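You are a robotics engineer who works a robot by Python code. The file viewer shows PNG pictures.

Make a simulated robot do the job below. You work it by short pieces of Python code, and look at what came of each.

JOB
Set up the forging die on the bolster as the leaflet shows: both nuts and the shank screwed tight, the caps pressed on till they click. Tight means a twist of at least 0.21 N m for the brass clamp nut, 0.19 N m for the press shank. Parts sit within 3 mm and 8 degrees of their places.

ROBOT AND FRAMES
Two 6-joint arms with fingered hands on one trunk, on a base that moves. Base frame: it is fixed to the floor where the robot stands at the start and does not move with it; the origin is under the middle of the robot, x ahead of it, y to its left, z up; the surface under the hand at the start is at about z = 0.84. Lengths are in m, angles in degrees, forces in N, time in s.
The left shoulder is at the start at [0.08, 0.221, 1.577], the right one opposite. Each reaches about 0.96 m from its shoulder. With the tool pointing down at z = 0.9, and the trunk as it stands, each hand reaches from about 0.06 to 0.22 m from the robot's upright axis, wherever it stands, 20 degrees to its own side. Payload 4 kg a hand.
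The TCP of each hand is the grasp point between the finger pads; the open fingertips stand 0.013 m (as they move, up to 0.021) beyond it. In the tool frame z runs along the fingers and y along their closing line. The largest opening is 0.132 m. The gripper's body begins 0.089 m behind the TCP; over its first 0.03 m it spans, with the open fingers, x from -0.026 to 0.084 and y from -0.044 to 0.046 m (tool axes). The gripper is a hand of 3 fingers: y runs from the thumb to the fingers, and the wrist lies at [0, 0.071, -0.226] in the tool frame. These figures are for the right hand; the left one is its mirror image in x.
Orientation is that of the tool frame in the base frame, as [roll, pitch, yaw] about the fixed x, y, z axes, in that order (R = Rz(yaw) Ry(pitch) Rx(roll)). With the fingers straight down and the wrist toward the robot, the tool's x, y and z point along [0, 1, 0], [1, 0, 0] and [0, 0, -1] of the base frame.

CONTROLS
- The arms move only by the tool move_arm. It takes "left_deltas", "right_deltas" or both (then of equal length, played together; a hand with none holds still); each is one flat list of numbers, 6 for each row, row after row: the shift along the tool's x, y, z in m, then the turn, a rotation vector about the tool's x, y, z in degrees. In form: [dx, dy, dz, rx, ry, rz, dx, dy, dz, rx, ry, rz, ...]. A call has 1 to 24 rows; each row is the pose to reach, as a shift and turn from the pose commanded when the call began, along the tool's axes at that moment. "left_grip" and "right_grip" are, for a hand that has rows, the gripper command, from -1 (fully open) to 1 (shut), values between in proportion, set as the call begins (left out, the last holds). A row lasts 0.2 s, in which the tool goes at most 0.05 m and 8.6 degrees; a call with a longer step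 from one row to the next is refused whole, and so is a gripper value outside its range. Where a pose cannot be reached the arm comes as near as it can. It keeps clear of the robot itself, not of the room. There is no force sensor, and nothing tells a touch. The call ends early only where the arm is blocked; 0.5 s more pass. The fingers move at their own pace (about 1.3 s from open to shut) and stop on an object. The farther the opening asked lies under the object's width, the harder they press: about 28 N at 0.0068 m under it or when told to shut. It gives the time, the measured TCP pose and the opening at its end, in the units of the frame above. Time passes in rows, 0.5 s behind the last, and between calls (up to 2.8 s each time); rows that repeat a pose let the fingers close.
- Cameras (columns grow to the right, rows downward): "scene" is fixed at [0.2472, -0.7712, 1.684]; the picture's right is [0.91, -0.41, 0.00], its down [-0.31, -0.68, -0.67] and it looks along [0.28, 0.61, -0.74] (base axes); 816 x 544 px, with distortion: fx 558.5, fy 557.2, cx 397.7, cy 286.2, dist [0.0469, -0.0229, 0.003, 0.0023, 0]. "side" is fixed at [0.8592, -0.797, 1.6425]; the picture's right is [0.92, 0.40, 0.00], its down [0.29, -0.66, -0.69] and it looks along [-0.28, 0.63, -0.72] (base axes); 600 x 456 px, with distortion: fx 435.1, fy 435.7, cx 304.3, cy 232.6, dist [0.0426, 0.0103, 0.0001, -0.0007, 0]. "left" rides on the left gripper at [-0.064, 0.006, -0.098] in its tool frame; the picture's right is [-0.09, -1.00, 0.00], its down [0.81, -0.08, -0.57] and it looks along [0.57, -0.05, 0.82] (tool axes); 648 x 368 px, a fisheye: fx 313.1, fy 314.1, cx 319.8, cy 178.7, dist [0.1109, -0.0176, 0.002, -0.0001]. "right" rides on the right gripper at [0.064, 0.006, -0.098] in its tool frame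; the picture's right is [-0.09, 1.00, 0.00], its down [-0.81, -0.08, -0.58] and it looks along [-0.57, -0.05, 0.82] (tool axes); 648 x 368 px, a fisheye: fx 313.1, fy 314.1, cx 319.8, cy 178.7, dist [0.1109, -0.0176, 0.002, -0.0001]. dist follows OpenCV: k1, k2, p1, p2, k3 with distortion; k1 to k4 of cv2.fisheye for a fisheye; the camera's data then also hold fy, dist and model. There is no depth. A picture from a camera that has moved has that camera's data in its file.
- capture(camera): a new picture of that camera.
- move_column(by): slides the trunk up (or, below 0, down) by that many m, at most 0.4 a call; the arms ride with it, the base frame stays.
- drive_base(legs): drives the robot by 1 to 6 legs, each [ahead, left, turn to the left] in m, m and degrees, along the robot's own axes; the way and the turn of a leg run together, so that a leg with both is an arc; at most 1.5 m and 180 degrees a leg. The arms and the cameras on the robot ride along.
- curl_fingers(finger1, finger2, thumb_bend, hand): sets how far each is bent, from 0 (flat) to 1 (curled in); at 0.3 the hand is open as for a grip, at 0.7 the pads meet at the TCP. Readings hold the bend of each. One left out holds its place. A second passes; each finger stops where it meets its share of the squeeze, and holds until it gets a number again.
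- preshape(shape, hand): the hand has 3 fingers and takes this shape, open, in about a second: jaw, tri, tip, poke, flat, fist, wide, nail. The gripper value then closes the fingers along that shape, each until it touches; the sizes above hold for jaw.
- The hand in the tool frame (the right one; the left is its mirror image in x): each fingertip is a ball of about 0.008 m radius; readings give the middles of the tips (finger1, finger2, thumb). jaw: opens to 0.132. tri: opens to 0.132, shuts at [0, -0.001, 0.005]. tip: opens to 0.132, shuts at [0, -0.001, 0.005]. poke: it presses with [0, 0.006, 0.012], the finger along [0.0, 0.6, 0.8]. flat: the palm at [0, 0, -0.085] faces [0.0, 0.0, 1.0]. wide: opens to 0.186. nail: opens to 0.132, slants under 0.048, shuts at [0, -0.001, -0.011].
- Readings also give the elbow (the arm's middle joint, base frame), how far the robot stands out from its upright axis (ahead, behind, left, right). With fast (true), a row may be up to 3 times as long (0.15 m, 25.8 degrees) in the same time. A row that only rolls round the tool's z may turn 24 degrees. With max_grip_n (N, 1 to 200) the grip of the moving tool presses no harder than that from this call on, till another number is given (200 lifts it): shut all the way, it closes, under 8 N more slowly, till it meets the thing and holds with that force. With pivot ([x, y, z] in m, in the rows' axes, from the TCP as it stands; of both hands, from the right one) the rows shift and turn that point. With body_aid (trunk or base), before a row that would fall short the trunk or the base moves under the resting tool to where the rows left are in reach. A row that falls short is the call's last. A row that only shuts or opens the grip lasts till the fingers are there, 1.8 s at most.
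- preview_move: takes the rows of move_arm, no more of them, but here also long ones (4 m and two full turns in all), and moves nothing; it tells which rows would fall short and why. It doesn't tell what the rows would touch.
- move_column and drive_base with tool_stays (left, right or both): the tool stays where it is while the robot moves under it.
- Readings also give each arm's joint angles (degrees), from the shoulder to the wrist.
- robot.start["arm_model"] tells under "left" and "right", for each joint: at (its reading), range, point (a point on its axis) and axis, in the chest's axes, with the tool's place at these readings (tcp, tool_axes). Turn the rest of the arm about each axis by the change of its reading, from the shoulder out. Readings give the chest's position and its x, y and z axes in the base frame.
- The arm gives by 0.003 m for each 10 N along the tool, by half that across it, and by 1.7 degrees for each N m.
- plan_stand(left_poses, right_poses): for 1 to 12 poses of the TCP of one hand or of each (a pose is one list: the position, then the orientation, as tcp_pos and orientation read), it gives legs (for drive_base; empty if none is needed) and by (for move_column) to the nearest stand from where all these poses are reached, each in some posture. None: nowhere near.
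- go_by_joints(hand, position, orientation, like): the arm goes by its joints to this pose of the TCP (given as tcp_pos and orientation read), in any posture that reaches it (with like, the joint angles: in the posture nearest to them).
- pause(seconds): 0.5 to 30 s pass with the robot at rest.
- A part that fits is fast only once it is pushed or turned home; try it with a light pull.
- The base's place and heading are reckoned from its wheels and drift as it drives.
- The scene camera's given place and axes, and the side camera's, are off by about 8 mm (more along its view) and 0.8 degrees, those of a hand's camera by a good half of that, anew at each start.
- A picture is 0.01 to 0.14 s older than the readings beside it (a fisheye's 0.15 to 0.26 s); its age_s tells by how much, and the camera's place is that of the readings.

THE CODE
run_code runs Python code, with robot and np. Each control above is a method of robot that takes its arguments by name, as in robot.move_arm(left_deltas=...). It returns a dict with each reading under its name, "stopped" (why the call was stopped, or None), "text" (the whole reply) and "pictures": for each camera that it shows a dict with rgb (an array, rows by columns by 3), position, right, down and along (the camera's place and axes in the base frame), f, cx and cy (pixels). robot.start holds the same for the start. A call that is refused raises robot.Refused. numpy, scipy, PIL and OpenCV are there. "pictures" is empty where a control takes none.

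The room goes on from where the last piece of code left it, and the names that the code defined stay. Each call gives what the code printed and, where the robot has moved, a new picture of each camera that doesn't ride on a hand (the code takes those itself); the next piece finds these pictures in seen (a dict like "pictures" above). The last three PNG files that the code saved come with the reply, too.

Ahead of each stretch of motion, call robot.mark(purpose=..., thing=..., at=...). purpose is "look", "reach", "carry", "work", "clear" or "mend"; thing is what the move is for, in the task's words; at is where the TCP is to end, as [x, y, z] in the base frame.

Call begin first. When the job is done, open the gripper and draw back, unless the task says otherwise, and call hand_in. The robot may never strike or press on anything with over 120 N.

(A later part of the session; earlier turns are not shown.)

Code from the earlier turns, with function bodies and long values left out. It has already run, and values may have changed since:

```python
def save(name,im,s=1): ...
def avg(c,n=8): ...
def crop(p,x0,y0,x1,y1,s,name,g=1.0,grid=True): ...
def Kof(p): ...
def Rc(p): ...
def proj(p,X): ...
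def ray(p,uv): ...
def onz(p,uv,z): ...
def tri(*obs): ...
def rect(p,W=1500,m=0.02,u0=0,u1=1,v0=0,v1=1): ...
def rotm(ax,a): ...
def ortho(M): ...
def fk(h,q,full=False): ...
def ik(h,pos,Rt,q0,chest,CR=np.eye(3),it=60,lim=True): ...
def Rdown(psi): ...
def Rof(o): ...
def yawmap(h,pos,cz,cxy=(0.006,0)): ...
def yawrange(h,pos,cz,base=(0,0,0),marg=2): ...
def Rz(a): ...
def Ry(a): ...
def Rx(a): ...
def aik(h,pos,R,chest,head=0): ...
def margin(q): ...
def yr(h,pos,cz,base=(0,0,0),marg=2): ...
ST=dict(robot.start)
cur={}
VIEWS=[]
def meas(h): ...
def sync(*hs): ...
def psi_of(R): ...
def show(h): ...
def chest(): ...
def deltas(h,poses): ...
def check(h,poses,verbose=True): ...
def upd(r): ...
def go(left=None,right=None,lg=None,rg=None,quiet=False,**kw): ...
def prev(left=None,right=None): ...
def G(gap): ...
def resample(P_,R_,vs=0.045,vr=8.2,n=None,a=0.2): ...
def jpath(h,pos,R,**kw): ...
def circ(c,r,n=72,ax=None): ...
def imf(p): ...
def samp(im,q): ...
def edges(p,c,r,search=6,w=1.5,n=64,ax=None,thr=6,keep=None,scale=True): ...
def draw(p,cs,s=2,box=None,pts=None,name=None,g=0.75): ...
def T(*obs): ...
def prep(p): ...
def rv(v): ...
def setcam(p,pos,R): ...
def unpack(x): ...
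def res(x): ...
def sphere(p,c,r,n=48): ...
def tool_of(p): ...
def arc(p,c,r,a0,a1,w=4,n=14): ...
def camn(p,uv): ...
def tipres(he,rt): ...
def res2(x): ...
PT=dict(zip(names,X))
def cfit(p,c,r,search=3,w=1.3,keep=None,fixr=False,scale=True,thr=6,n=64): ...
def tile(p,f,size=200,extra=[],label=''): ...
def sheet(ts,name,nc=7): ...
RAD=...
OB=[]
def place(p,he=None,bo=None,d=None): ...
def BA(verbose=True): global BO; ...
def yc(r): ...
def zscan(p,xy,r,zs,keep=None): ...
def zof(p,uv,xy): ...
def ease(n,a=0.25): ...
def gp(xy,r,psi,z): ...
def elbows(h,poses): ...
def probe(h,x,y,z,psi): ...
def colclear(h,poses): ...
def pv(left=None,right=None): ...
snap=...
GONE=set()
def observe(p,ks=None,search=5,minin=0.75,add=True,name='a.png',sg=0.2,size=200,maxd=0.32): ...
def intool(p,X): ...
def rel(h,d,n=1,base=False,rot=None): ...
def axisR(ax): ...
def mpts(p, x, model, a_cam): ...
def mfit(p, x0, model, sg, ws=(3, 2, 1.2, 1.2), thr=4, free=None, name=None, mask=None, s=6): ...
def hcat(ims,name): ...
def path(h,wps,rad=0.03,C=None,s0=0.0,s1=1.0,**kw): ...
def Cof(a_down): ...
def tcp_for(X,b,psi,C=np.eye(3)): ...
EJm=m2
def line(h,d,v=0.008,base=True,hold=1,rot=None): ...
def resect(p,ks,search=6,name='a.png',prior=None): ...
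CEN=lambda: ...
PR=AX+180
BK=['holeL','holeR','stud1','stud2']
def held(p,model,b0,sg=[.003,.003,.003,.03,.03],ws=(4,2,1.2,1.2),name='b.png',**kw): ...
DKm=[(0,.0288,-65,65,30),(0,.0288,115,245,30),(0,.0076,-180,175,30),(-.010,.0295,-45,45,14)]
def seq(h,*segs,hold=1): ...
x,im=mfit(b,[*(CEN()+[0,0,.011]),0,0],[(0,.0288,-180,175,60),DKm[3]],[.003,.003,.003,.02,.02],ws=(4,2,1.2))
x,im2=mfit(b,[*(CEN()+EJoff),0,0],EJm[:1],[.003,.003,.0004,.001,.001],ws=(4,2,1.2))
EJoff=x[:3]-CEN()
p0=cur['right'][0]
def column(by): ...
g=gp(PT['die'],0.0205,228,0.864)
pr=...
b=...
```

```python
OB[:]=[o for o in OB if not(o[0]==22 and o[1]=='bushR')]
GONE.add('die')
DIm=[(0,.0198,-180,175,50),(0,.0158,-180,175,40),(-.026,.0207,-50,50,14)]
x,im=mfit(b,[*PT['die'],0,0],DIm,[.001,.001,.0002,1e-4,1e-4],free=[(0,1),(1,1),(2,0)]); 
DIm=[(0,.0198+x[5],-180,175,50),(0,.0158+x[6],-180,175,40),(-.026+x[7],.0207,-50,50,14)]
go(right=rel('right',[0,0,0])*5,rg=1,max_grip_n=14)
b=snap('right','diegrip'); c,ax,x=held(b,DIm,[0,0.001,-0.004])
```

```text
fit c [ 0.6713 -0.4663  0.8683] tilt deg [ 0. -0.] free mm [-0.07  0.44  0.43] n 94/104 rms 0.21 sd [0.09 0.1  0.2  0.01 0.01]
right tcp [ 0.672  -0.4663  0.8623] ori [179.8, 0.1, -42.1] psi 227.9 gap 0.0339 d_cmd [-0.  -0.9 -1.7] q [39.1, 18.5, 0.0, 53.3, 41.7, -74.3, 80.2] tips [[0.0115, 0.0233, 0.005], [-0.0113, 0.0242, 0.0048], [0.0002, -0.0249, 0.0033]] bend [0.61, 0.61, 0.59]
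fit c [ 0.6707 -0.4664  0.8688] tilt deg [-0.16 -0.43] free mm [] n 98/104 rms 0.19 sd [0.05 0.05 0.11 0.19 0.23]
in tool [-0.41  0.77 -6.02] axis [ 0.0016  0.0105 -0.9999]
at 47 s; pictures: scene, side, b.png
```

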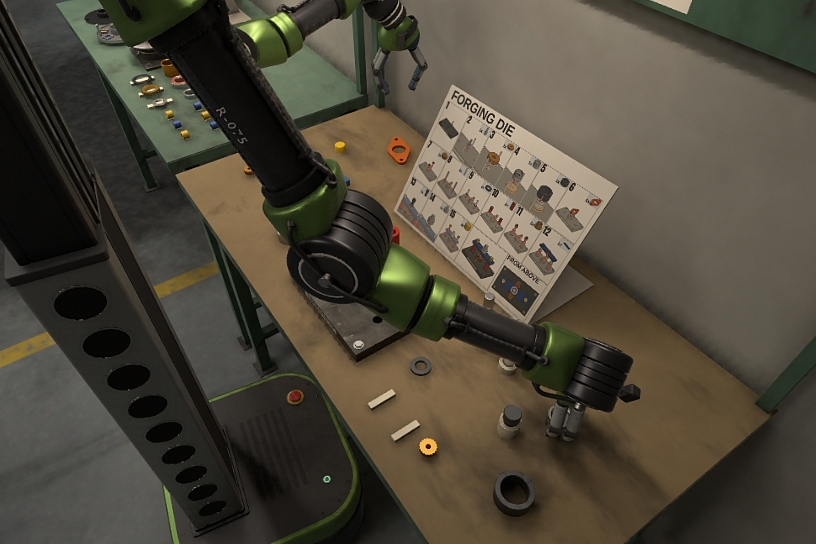

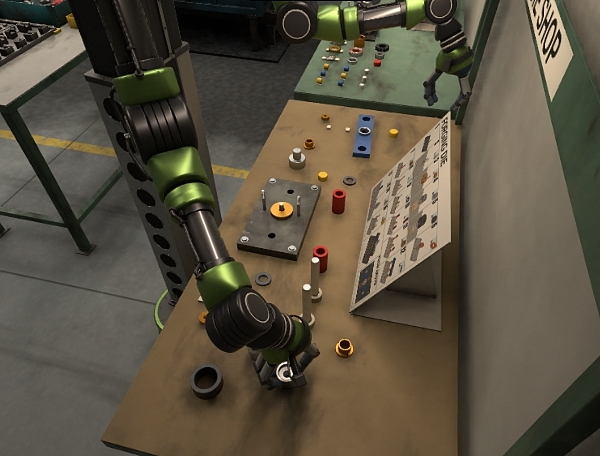

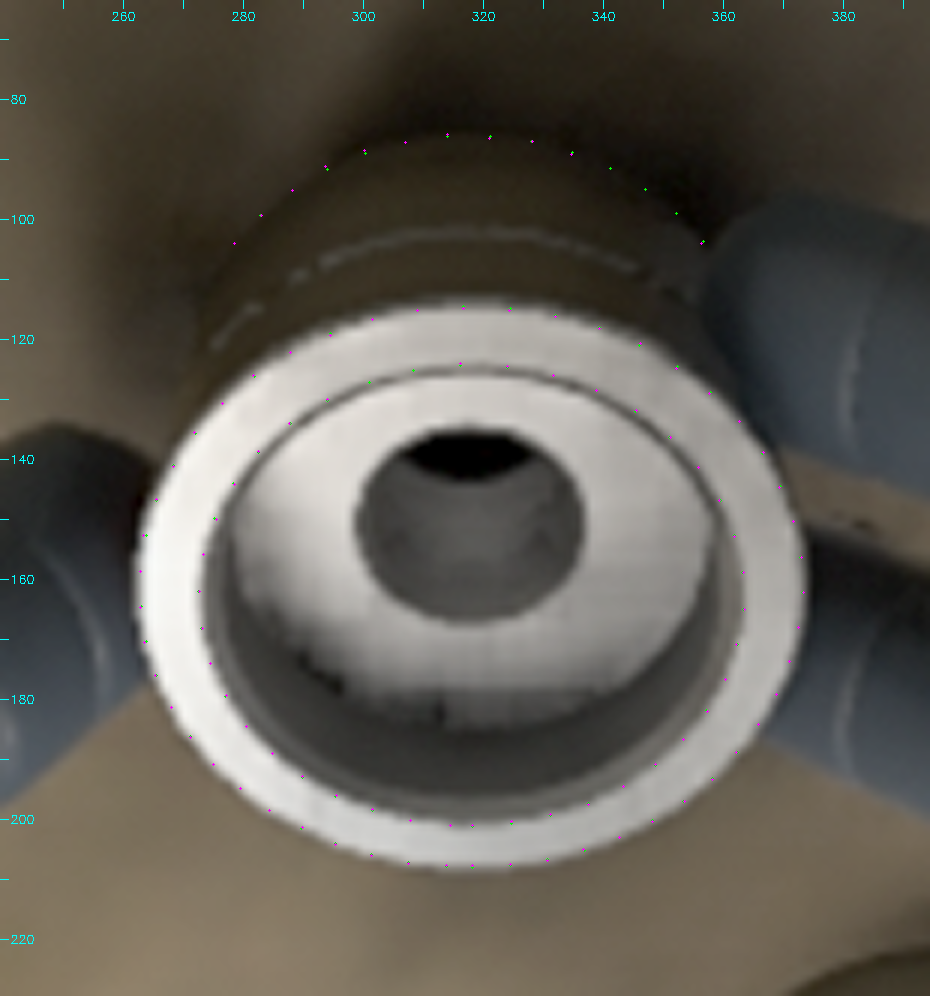

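```python
bD=np.array([-0.0004,0.0008,0.0205]); p0=cur['right'][0]
w=tcp_for(CEN()+[0.0008,-0.0002,0.0311+0.007],bD,PR)
pr=path('right',[(p0[0],p0[1],0.945,228),(0.57,-0.41,0.965,240),(0.495,-0.25,0.975,266),(w[0],w[1],0.972,PR),w],rad=[0.04,0.06,0.08,0.035],vs=0.048,a=0.2)
print(np.array([p for p,R in pr])[-6:])
if pv(right=pr):
    robot.mark(purpose="carry",thing="die insert",at=[float(w[0]),float(w[1]),0.898])
    go(right=pr+[pr[-1]]*2)
    b=snap('right','diehover'); resect(b,BK,search=6)
    c,ax,x=held(b,DIm,[-0.0004,0.0008,-0.006]); print('bottom-ej',c-0.0265*ax-CEN()-EJoff)
    draw(b,[(PT[k],RAD[k]) for k in BK],2,name='r.png')
```

```text
[[ 0.4866 -0.1822  0.9738]
 [ 0.4806 -0.1365  0.973 ]
 [ 0.4753 -0.095   0.9708]
 [ 0.473  -0.0762  0.9502]
 [ 0.4729 -0.076   0.9317]
 [ 0.4729 -0.076   0.9249]]
right rows 15 min margin 9.4 at 6 step 0.046 6.8 jump 12
   column 0.092 elbow z 1.201
every row is in reach
right tcp [ 0.4733 -0.0757  0.9236] ori [-179.7, 0.2, 9.4] psi 279.4 gap 0.0333 d_cmd [ 0.4  0.3 -1.3] q [-18.7, -21.5, 0.0, 107.1, 40.2, -80.7, 94.3] tips [[0.0124, 0.0229, 0.0048], [-0.0121, 0.0231, 0.0051], [0.0002, -0.0249, 0.0033]] bend [0.61, 0.61, 0.59]
  holeL off [-0.62 -0.06] dia 18.24 inl 1.00
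  holeR off [-0.42  0.09] dia 18.32 inl 1.00
  stud1 off [-0.4  -0.22] dia 6.15 inl 1.00
  stud2 off [-0.44 -0.09] dia 6.05 inl 1.00
rms 0.4905108847184921 HE [ 7.46  2.57 10.84 -0.07 -0.48  0.45] [-4.08  1.99 -1.29  0.05 -0.38  0.13] sd [0.34 0.21 0.45 0.06 0.07 0.06 0.3  0.22 0.48 0.06 0.06 0.06]
view 24 d [ 0.53  0.07  0.1  -0.04 -0.04 -0.04] true-cmd [ 0.38 -0.33 -1.24]
fit c [ 0.4734 -0.077   0.9292] tilt deg [ 0.65 -1.05] free mm [] n 99/104 rms 0.23 sd [0.08 0.03 0.13 0.21 0.25]
in tool [ 0.    0.59 -5.55] axis [ 0.0052  0.0162 -0.9999]
bottom-ej [-0.0001  0.0004  0.0054]
at 52 s; pictures: scene, side, a.png, b.png, r.png
```

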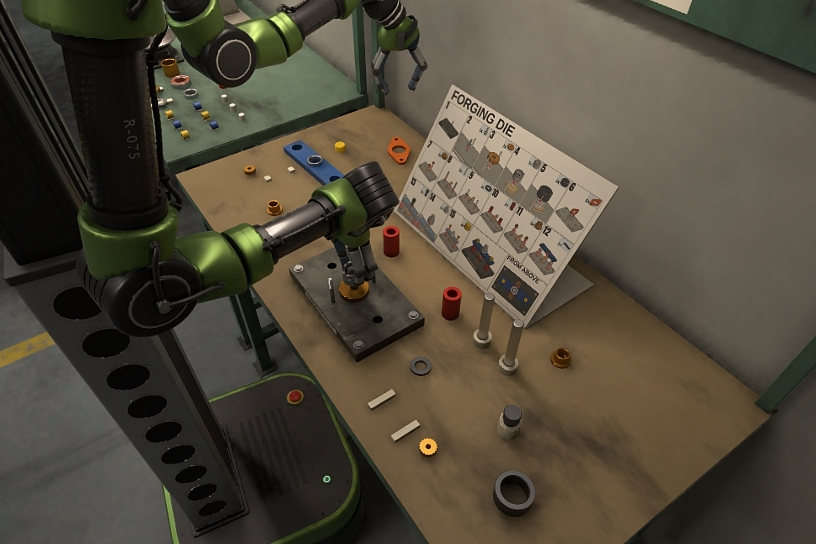

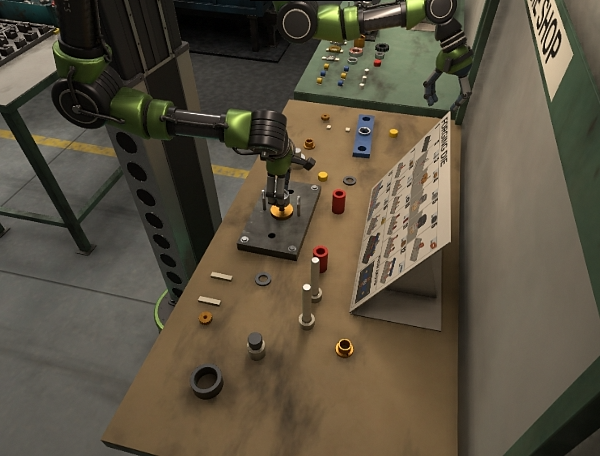

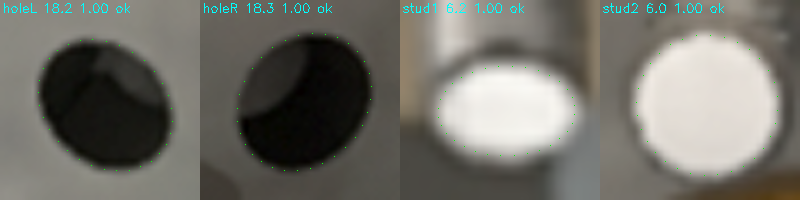

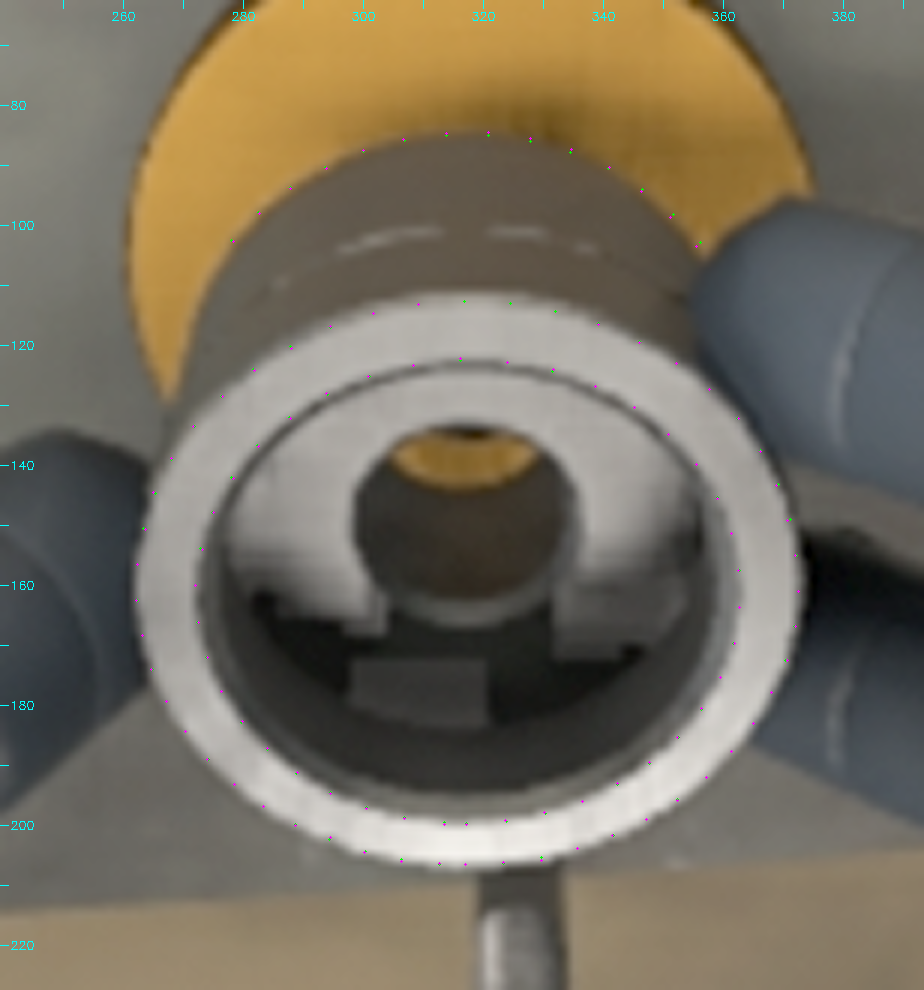

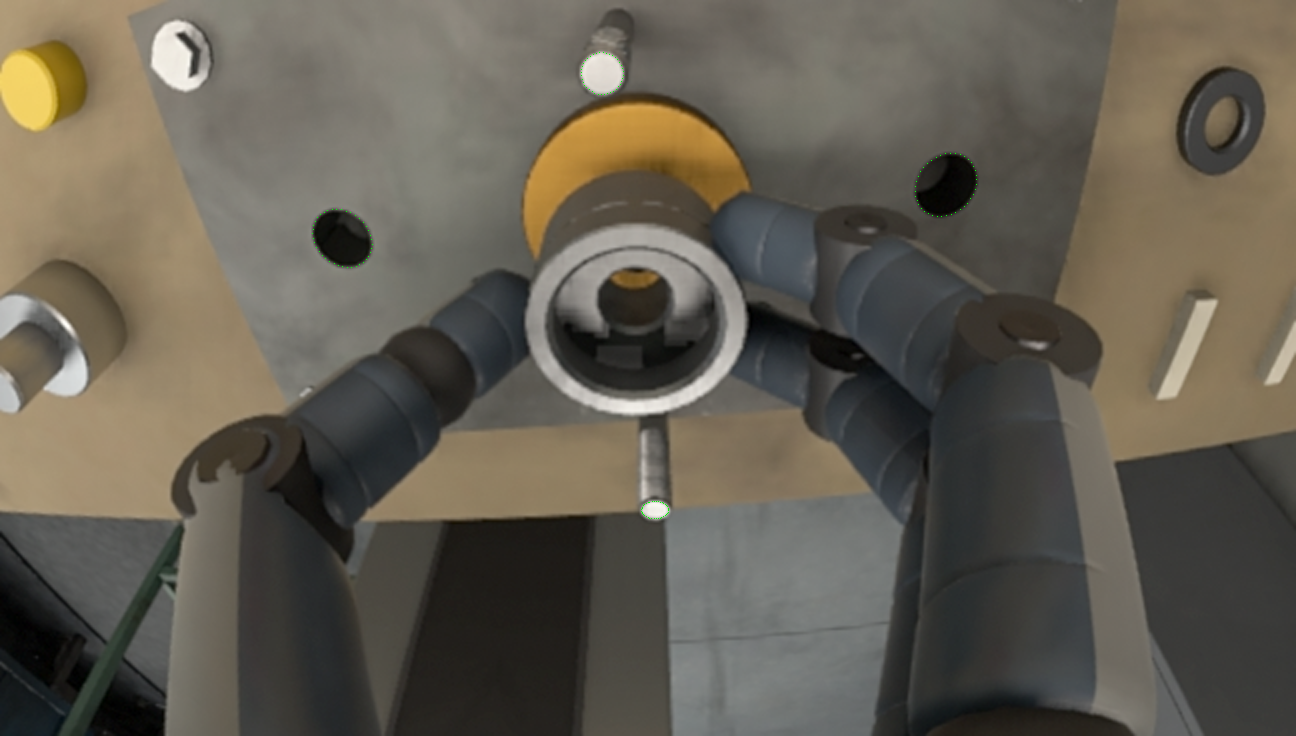

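```python
go(right=seq('right',([-0.0002,-0.0002,-0.012],0.005),([-0.0006,0.0002,-0.013],0.005),hold=1))
b=snap('right','diedown'); resect(b,BK,search=4)
c,ax,x=held(b,DIm,[0,0.0006,-0.0056]); print(c-CEN())
```

```text
right tcp [ 0.4711 -0.076   0.9005] ori [-179.8, 0.2, 9.4] psi 279.4 gap 0.0333 d_cmd [-1.   0.   0.6] q [-18.8, -21.0, 0.0, 102.6, 40.6, -77.7, 91.8] tips [[0.0124, 0.0229, 0.0048], [-0.0121, 0.0231, 0.0051], [0.0002, -0.0249, 0.0033]] bend [0.61, 0.61, 0.59]
  holeL off [-0.41  0.69] dia 18.26 inl 1.00
  holeR off [-0.44  0.78] dia 18.37 inl 1.00
  stud1 off [-0.42  0.79] dia 6.11 inl 0.92
  stud2 off [-0.4   0.76] dia 5.98 inl 1.00
rms 0.4867008223801559 HE [ 7.45  2.57 10.84 -0.07 -0.47  0.45] [-4.08  1.99 -1.3   0.05 -0.37  0.13] sd [0.34 0.21 0.45 0.06 0.07 0.06 0.3  0.22 0.47 0.06 0.06 0.06]
view 25 d [ 0.41 -0.73  0.03  0.01 -0.02  0.  ] true-cmd [-0.48 -1.43 -0.01]
fit c [ 0.4717 -0.0779  0.9057] tilt deg [ 0.63 -0.77] free mm [] n 102/104 rms 0.20 sd [0.07 0.03 0.11 0.16 0.24]
in tool [-0.04  0.41 -5.79] axis [ 0.0054  0.0118 -0.9999]
[-0.0002 -0.0012  0.0394]
at 54 s; pictures: scene, side, a.png, b.png
```

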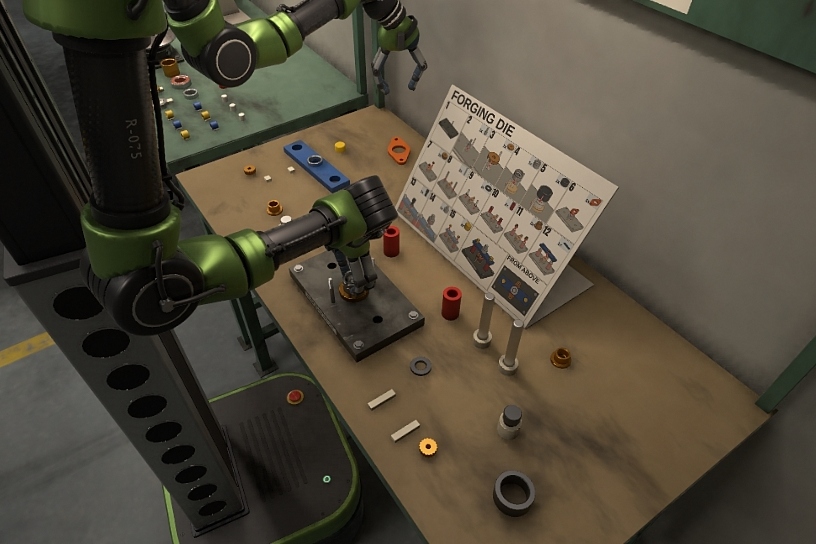

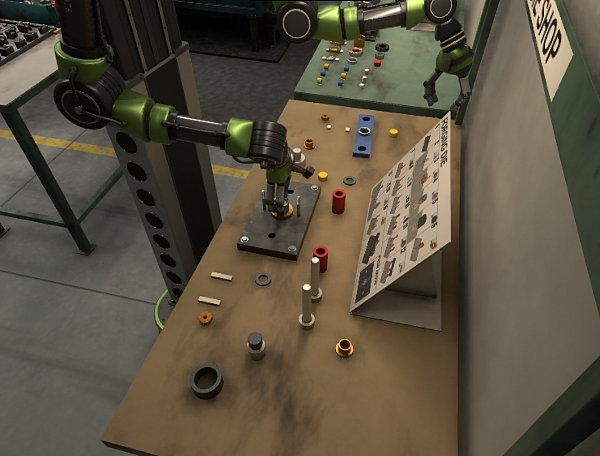

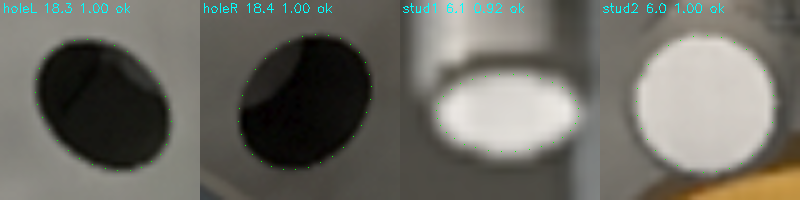

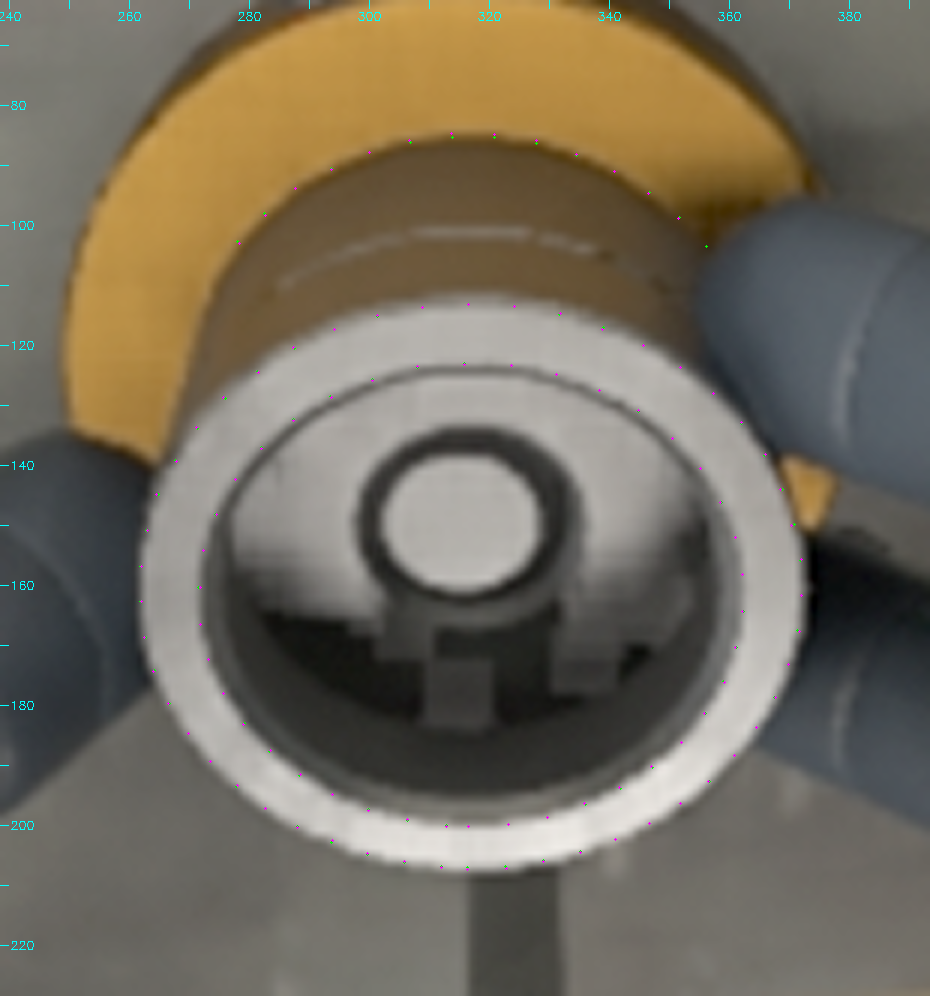

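```python
go(right=seq('right',([0.0002,0.0009,-0.0005],0.003),hold=1))
robot.mark(purpose="clear",thing="die insert",at=[0.472,-0.076,0.97])
go(right=rel('right',[0,0,0])*2,rg=G(0.058))
b=snap('right','dierel'); resect(b,BK,search=4)
x,im=mfit(b,[*(CEN()+[0,0,.039]),0,0],DIm,[.003,.003,.003,.02,.02],ws=(4,2,1.2),name='b.png'); DIoff=x[:3]-CEN(); print('die',DIoff)
g=gp(PT['ring'],0.0295,228,0.8655); p0=cur['right'][0]
pr=path('right',[(p0[0],p0[1],0.975,PR),(0.49,-0.26,0.975,262),(g[0],g[1],0.93,228),g],rad=[0.035,0.08,0.04],vs=0.048,a=0.2)
pv(right=pr); print(np.array([p for p,R in pr]))
```

```text
right tcp [ 0.4711 -0.0757  0.9005] ori [180.0, 0.2, 9.4] psi 279.4 gap 0.0335 d_cmd [-1.2 -0.6  1.1] q [-18.9, -20.9, 0.0, 102.6, 40.5, -77.6, 91.9] tips [[0.0124, 0.0229, 0.0048], [-0.0121, 0.0231, 0.0051], [0.0002, -0.0249, 0.0033]] bend [0.61, 0.61, 0.59]
right tcp [ 0.4717 -0.0758  0.8965] ori [-179.9, 0.2, 9.4] psi 279.4 gap 0.0576 d_cmd [-0.6 -0.7 -2.9] q [-19.0, -20.9, 0.0, 102.3, 40.7, -77.4, 91.8] tips [[0.0127, 0.0368, 0.0046], [-0.0108, 0.0376, 0.0047], [-0.0002, -0.0382, 0.0036]] bend [0.52, 0.53, 0.53]
  holeL off [-0.42 -0.43] dia 18.18 inl 1.00
  stud1 off [0.29 0.19] dia 6.17 inl 1.00
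  stud2 off [-0.55  0.03] dia 5.91 inl 1.00
rms 0.484072428417353 HE [ 7.45  2.57 10.84 -0.07 -0.47  0.45] [-4.07  2.   -1.32  0.05 -0.37  0.13] sd [0.34 0.21 0.45 0.06 0.07 0.06 0.29 0.22 0.47 0.06 0.06 0.05]
view 26 d [ 0.72 -0.05  0.65  0.03 -0.05 -0.01] true-cmd [-0.86 -0.66 -1.47]
fit c [ 0.4713 -0.0765  0.9053] tilt deg [0.31 0.01] free mm [] n 103/104 rms 0.20 sd [0.06 0.03 0.11 0.16 0.22]
die [-0.0005  0.0002  0.039 ]
right rows 15 min margin 8.5 at 7 step 0.047 5.7 jump 12
   column 0.085 elbow z 1.201
every row is in reach
[[ 0.4723 -0.0751  0.9216]
 [ 0.4727 -0.0787  0.9591]
 [ 0.4766 -0.1197  0.975 ]
 [ 0.4811 -0.1668  0.975 ]
 [ 0.4858 -0.2138  0.9745]
 [ 0.4917 -0.2607  0.9719]
 [ 0.4987 -0.3072  0.9669]
 [ 0.5067 -0.3532  0.9598]
 [ 0.515  -0.3992  0.9523]
 [ 0.5232 -0.4451  0.9449]
 [ 0.5315 -0.4911  0.9374]
 [ 0.5383 -0.5292  0.9211]
 [ 0.5396 -0.5364  0.8915]
 [ 0.5396 -0.5364  0.8724]
 [ 0.5396 -0.5364  0.8655]]
at 55 s; pictures: scene, side, a.png, b.png
```

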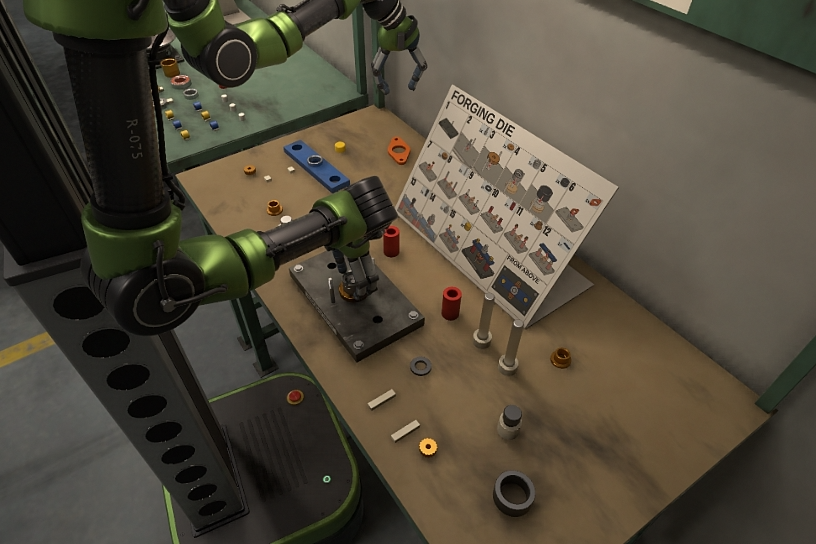

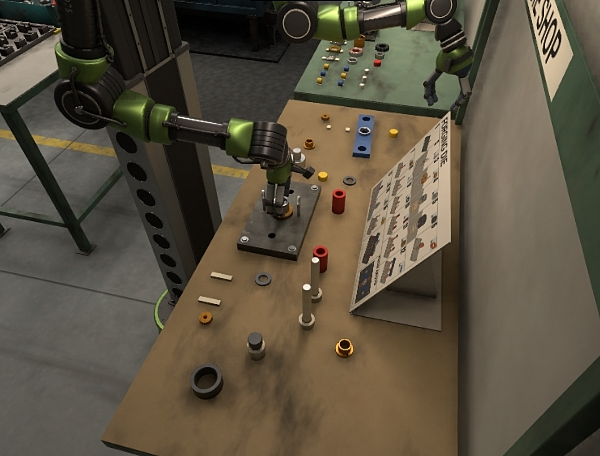

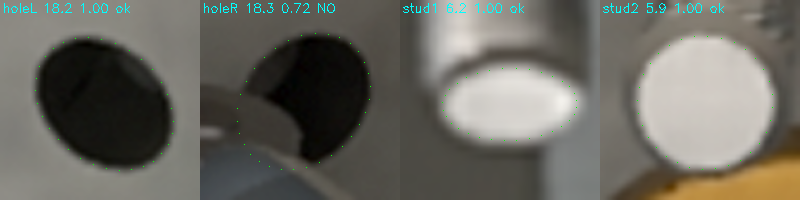

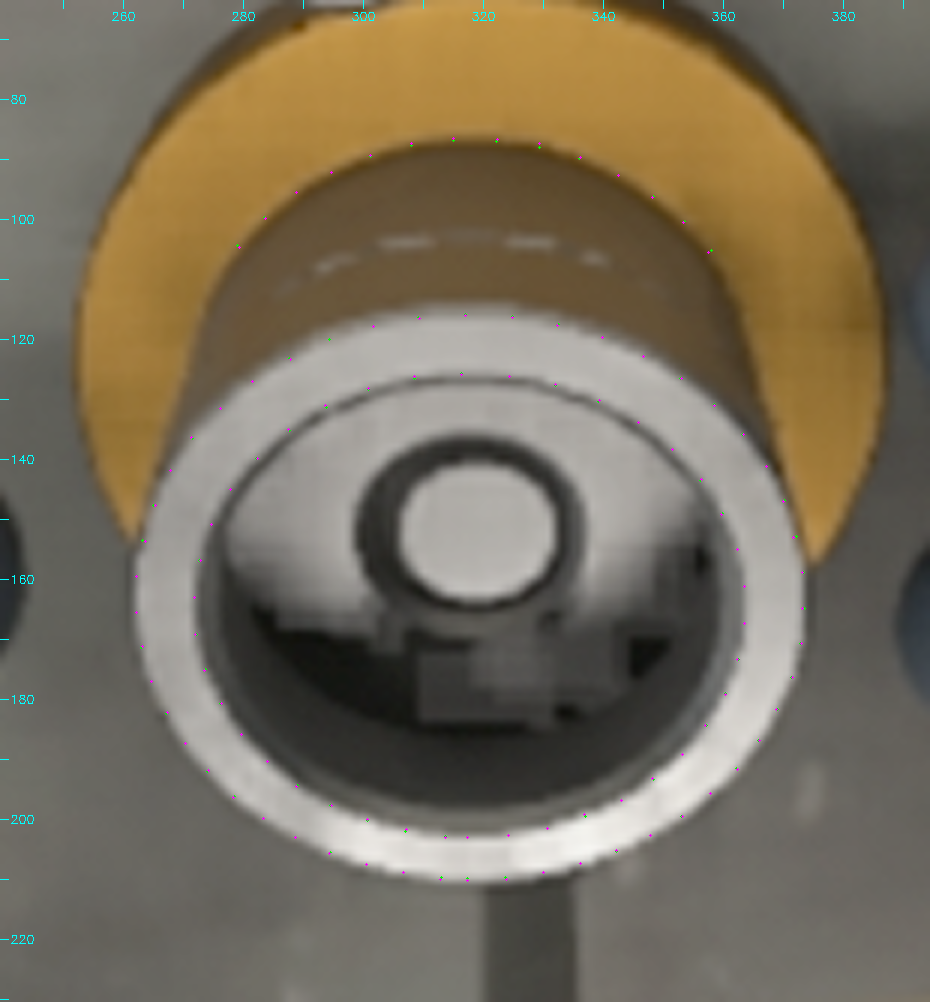

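```python
cur['right']=(cur['right'][0]+[-0.0003,-0.0005,-0.0014],cur['right'][1])
g=gp(PT['ring'],0.0295,200,0.8635); p0=cur['right'][0]
pr=path('right',[(p0[0],p0[1],0.975,PR),(0.49,-0.26,0.975,252),(g[0],g[1],0.93,200),g],rad=[0.035,0.08,0.04],vs=0.048,a=0.2)
if pv(right=pr):
    robot.mark(purpose="reach",thing="shrink ring",at=[float(x) for x in g[:3]])
    go(right=pr+[pr[-1]]*2,rg=G(0.082))
    b=snap('right','ringpre')
    draw(b,[(PT[k],RAD[k]) for k in ['punch','ring','nutR']],2,name='r.png')
    b['sg']=[.0007,.0007,.002,.002,.002,.002]
    o=observe(b,['punch','ring','nutR'],search=6); BA(2); print(intool(b,PT['ring']),b['t']-b['cmd'][0],PT['ring'])
```

```text
right rows 16 min margin 16.9 at 6 step 0.046 7.8 jump 12
   column 0.075 elbow z 1.201
every row is in reach
right tcp [ 0.5416 -0.537   0.8648] ori [179.7, -0.1, -70.0] psi 200.0 gap 0.0814 d_cmd [ 1.9 -0.4  1.3] q [57.8, 5.7, 0.0, 71.0, 41.2, -71.9, 90.4] tips [[0.012, 0.0485, 0.0047], [-0.0115, 0.0479, 0.0045], [0.0, -0.0504, 0.0038]] bend [0.45, 0.46, 0.45]
  ring off [0.3 2.2] dia 58.08 inl 0.91
  nutR off [-0.28  2.52] dia 8.10 inl 1.00
rms 0.4864857557792377 HE [ 7.39  2.57 10.8  -0.07 -0.46  0.45] [-4.02  2.01 -1.33  0.05 -0.39  0.13] sd [0.33 0.21 0.45 0.06 0.07 0.06 0.29 0.22 0.47 0.06 0.06 0.05]
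26 r dierel [ 0.84  0.05  0.74  0.03 -0.05 -0.  ] rms 0.2 []
27 r ringpre [-0.26 -1.01 -0.93  0.04  0.02 -0.01] rms 0.1 []
[-0.0008  0.0003 -0.0045] [ 0.0003 -0.0004  0.0003] [ 0.5395 -0.5364  0.8683]
at 60 s; pictures: scene, side, r.png, a.png
```

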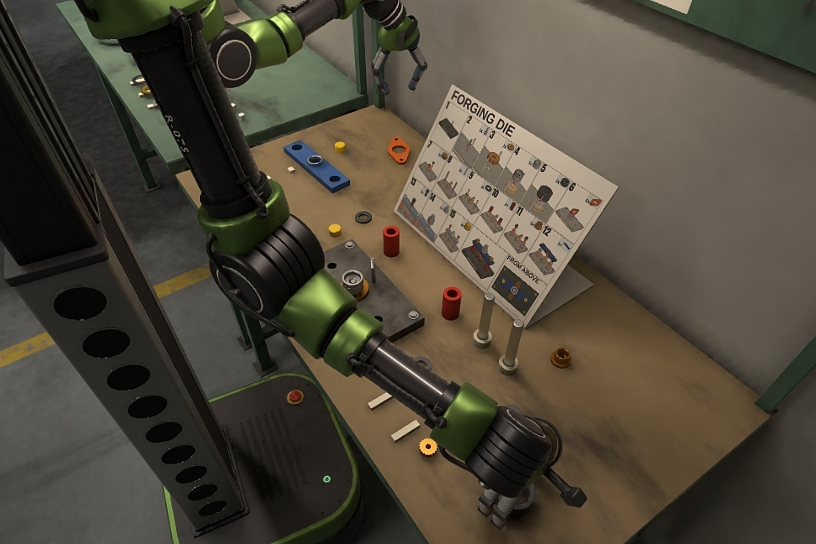

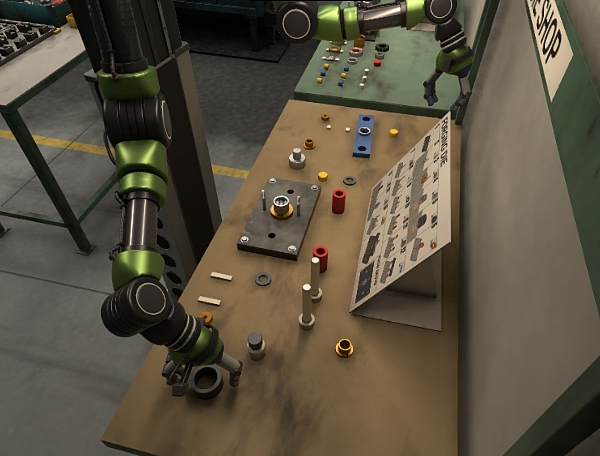

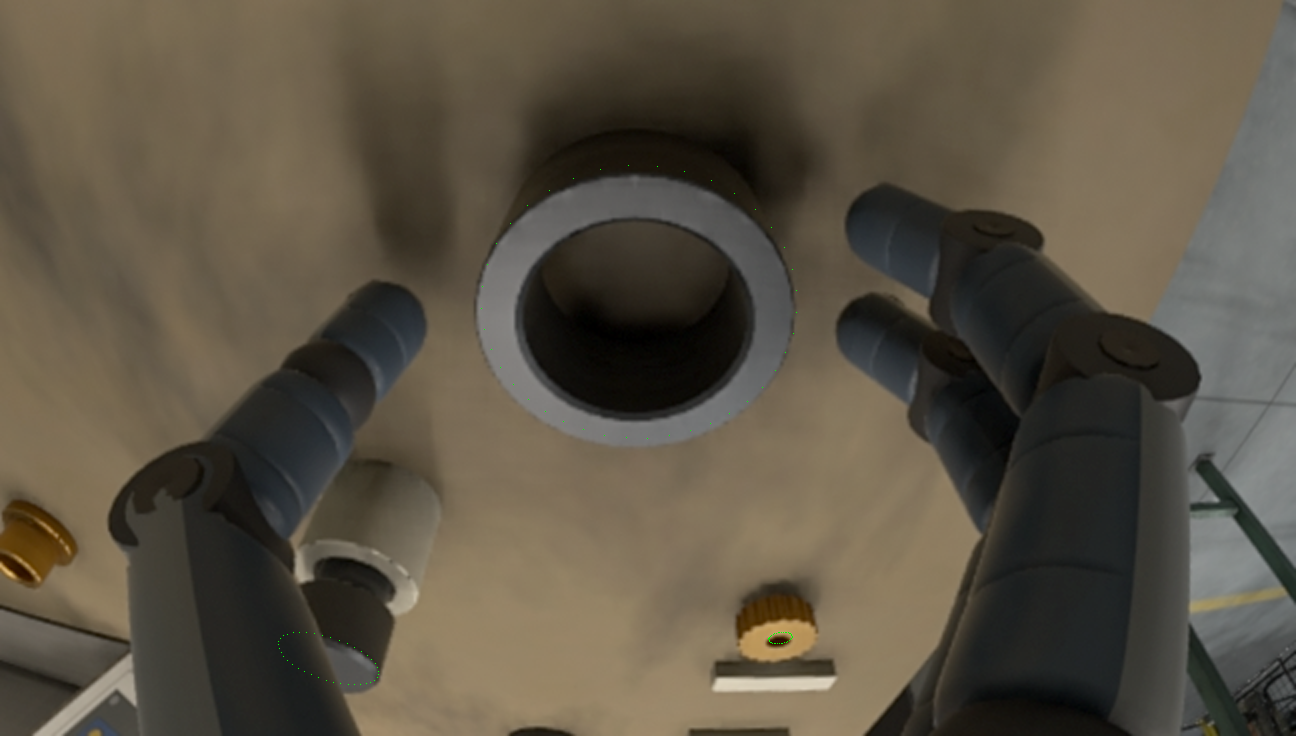

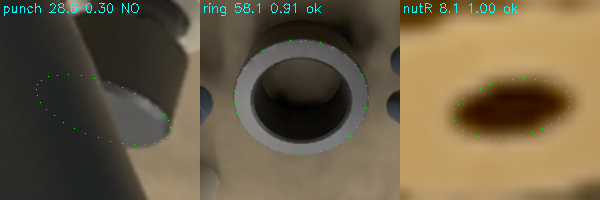

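```python
GONE.add('ring')
RIm=[(0,.0288,-180,175,60),(0,.0212,-180,175,40),(-.026,.0297,-40,40,14)]
x,im=mfit(b,[*PT['ring'],0,0],RIm,[.001,.001,.0002,1e-4,1e-4],free=[(0,1),(1,1),(2,0)],name='c.png')
RIm=[(0,.0288+x[5],-180,175,60),(0,.0212+x[6],-180,175,40),(-.026+x[7],.0297,-40,40,14)]
go(right=rel('right',[-0.0006,0,0])*5,rg=1,max_grip_n=16)
b=snap('right','ringgrip'); c,ax,x=held(b,RIm,[0,0.0005,-0.005])
bD=intool(b,c-0.0275*ax); p0=cur['right'][0]
w=tcp_for(CEN()+DIoff+[0,0,0.007],bD,PR)
pr=path('right',[(p0[0],p0[1],0.95,200),(0.49,-0.26,0.98,254),(w[0],w[1],0.98,PR),w],rad=[0.04,0.08,0.035],vs=0.048,a=0.2)
if abs(ST['right_finger_gap']-0.052)<0.004 and pv(right=pr):
    robot.mark(purpose="carry",thing="shrink ring",at=[float(w[0]),float(w[1]),0.899])
    go(right=pr+[pr[-1]]*2)
    b=snap('right','ringhover'); resect(b,BK,search=6)
    c,ax,x=held(b,RIm,intool(VIEWS[-2],c)); print('bottom-die',c-0.0275*ax-CEN()-DIoff)
    draw(b,[(PT[k],RAD[k]) for k in BK]+[(CEN()+DIoff,.0197)],2,name='r.png')
```

```text
fit c [ 0.5395 -0.5363  0.8682] tilt deg [ 0. -0.] free mm [-0.13  0.59  0.62] n 103/114 rms 0.24 sd [0.04 0.13 0.2  0.01 0.01]
right tcp [ 0.5411 -0.535   0.8644] ori [179.7, -0.1, -70.0] psi 200.0 gap 0.05 d_cmd [1.6 1.  0.9] q [57.6, 5.6, 0.0, 71.1, 41.1, -71.9, 90.6] tips [[0.0126, 0.0337, 0.0045], [-0.0121, 0.0342, 0.0051], [-0.0003, -0.0318, 0.0042]] bend [0.54, 0.54, 0.55]
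fit c [ 0.5393 -0.5365  0.8687] tilt deg [-0.1  -0.18] free mm [] n 110/114 rms 0.23 sd [0.04 0.04 0.09 0.2  0.13]
in tool [ 0.66  1.66 -4.38] axis [ 0.0045  0.0075 -1.    ]
right rows 16 min margin 15.2 at 7 step 0.046 7.8 jump 12
   column 0.076 elbow z 1.201
every row is in reach
right tcp [ 0.4692 -0.0748  0.935 ] ori [-180.0, 0.1, 9.4] psi 279.4 gap 0.0499 d_cmd [-1.5  0.3 -0.6] q [-19.4, -22.3, 0.0, 109.7, 39.8, -81.7, 95.9] tips [[0.0126, 0.0337, 0.0045], [-0.0121, 0.0342, 0.0051], [-0.0003, -0.0318, 0.0042]] bend [0.54, 0.54, 0.55]
  holeL off [-0.5  -1.44] dia 18.20 inl 1.00
  holeR off [-0.64 -0.92] dia 18.26 inl 1.00
  stud1 off [-0.27 -1.19] dia 6.12 inl 1.00
  stud2 off [-0.6  -1.26] dia 6.03 inl 1.00
rms 0.4835090591460856 HE [ 7.38  2.57 10.8  -0.07 -0.45  0.45] [-4.    2.   -1.35  0.05 -0.39  0.13] sd [0.33 0.21 0.45 0.06 0.07 0.06 0.29 0.22 0.47 0.06 0.06 0.05]
view 29 d [ 0.65  1.19  0.45 -0.01 -0.04  0.02] true-cmd [0.13 0.83 0.49]
fit c [ 0.472  -0.0756  0.9398] tilt deg [ 1.3  -0.44] free mm [] n 101/114 rms 0.28 sd [0.04 0.03 0.09 0.13 0.22]
in tool [ 0.83  1.55 -3.8 ] axis [ 0.0202  0.0109 -0.9997]
bottom-die [-0.0002  0.001   0.0069]
at 67 s; pictures: scene, side, a.png, b.png, r.png
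```

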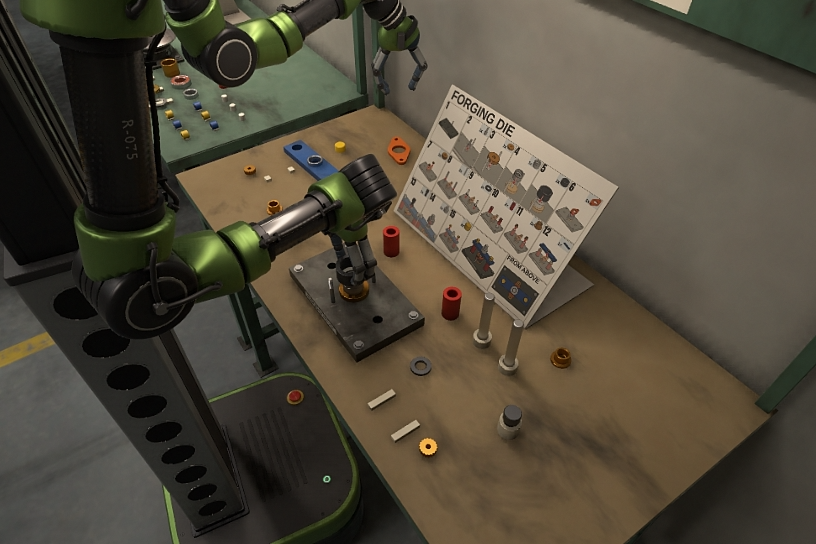

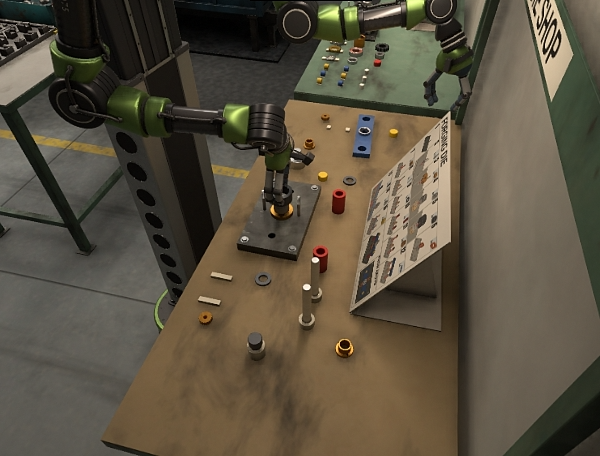

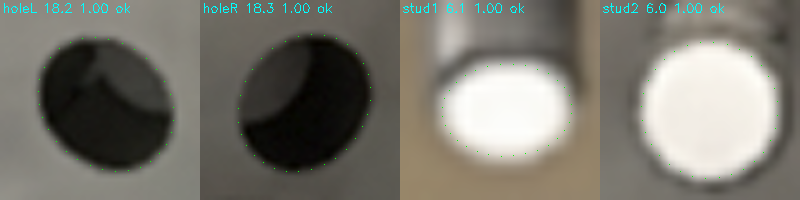

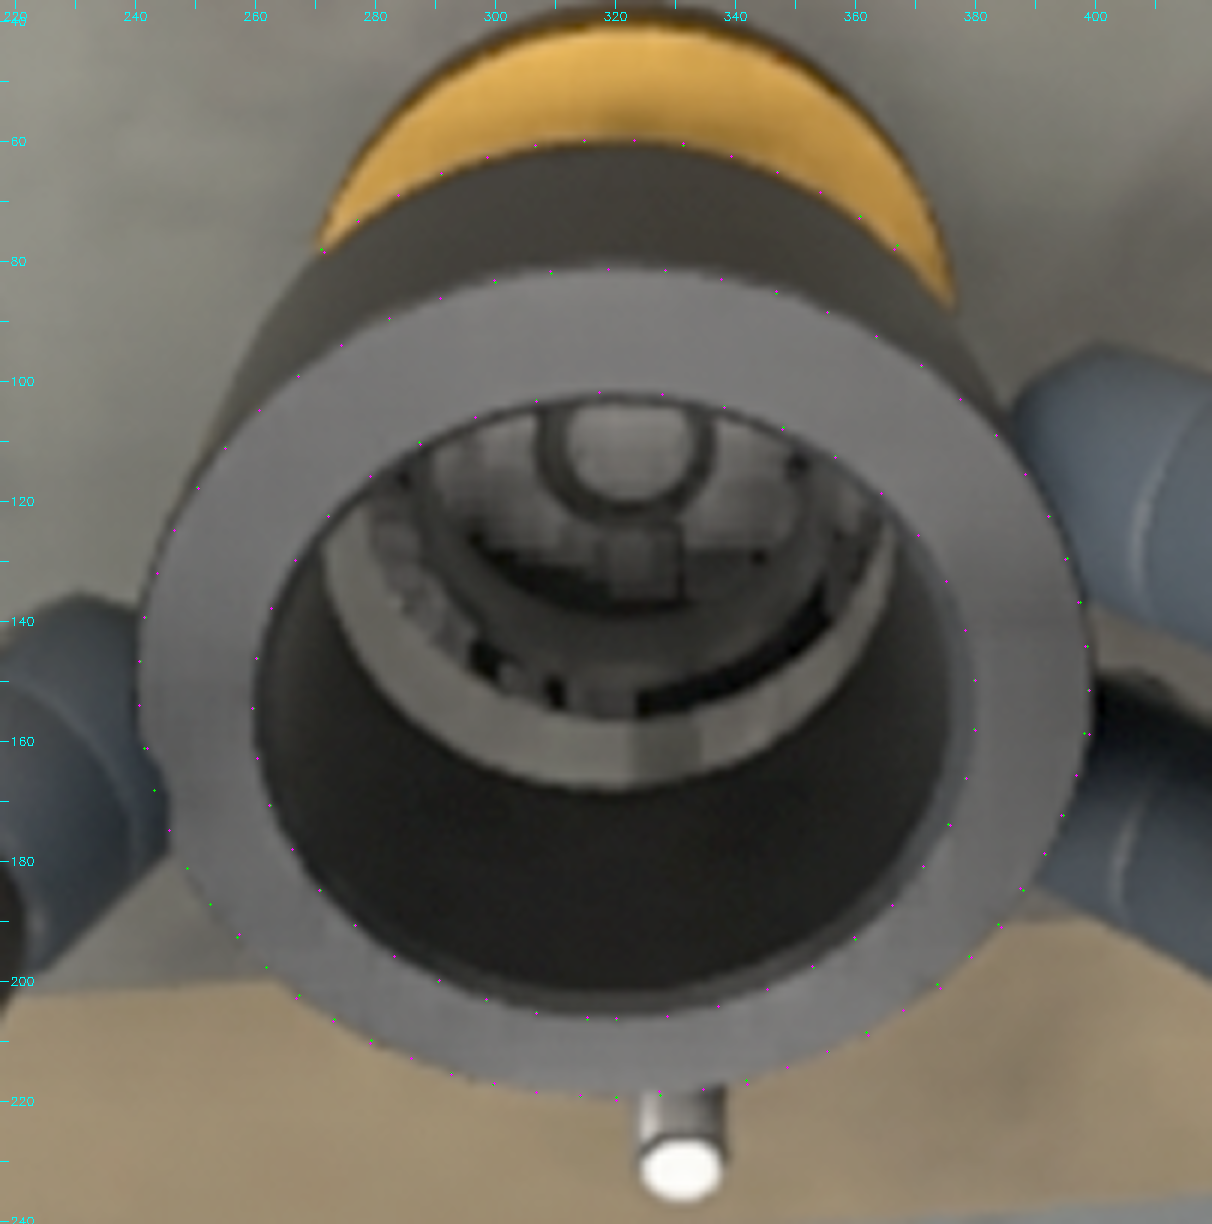

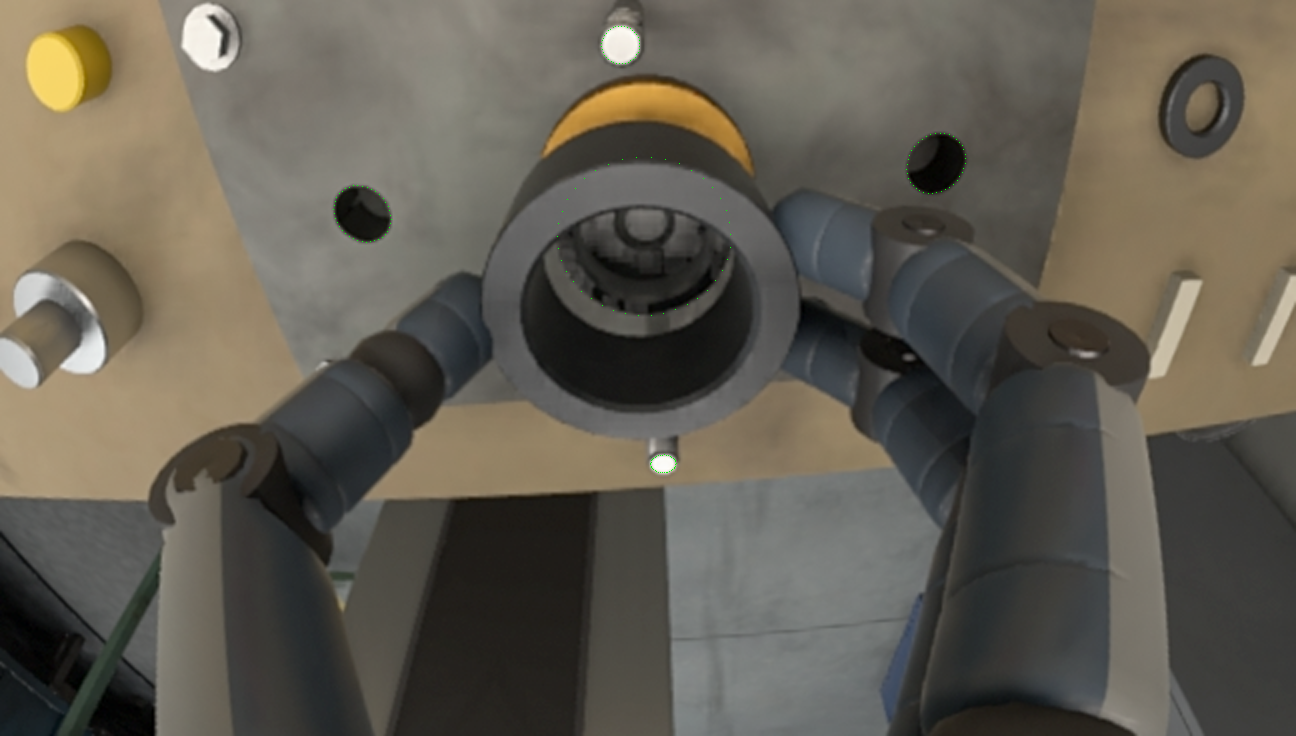

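```python
ps=line('right',[0,-0.0004,-0.003],v=0.002,hold=0,rot=[0,-0.8,0]); c0=cur['right']; cur['right']=ps[-1]; ps+=line('right',[0,0,-0.011],v=0.004,hold=1); cur['right']=c0
go(right=ps)
b=snap('right','ringon'); resect(b,BK,search=4)
c,ax,x=held(b,RIm,[0.0008,0.0015,-0.004]); print('bottom-die',c-0.0275*ax-CEN()-DIoff)
```

```text
right tcp [ 0.4696 -0.0755  0.9218] ori [179.9, -0.8, 9.4] psi 279.4 gap 0.0499 d_cmd [-1.1 -0.   0.2] q [-19.5, -22.4, 0.0, 107.6, 39.9, -79.2, 94.0] tips [[0.0126, 0.0337, 0.0045], [-0.0121, 0.0342, 0.0051], [-0.0003, -0.0318, 0.0042]] bend [0.54, 0.54, 0.55]
  holeL off [-0.62 -1.11] dia 18.15 inl 1.00
  holeR off [-0.74 -0.65] dia 18.29 inl 0.88
  stud1 off [-0.43 -0.75] dia 6.03 inl 1.00
  stud2 off [-0.87 -0.79] dia 6.00 inl 1.00
rms 0.48045505885452905 HE [ 7.4   2.58 10.81 -0.07 -0.46  0.45] [-3.99  2.   -1.35  0.05 -0.39  0.12] sd [0.33 0.21 0.45 0.06 0.07 0.06 0.29 0.22 0.47 0.06 0.06 0.05]
view 30 d [ 0.86  0.77  0.4   0.04  0.04 -0.01] true-cmd [ 0.12 -0.08  1.19]
fit c [ 0.4719 -0.0769  0.9265] tilt deg [ 0.5  -0.38] free mm [] n 103/114 rms 0.25 sd [0.04 0.03 0.09 0.13 0.21]
in tool [ 0.85  1.55 -3.77] axis [ 0.0208  0.0089 -0.9997]
bottom-die [ 0.0002 -0.0003 -0.0064]
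at 68 s; pictures: scene, side, a.png, b.png
```

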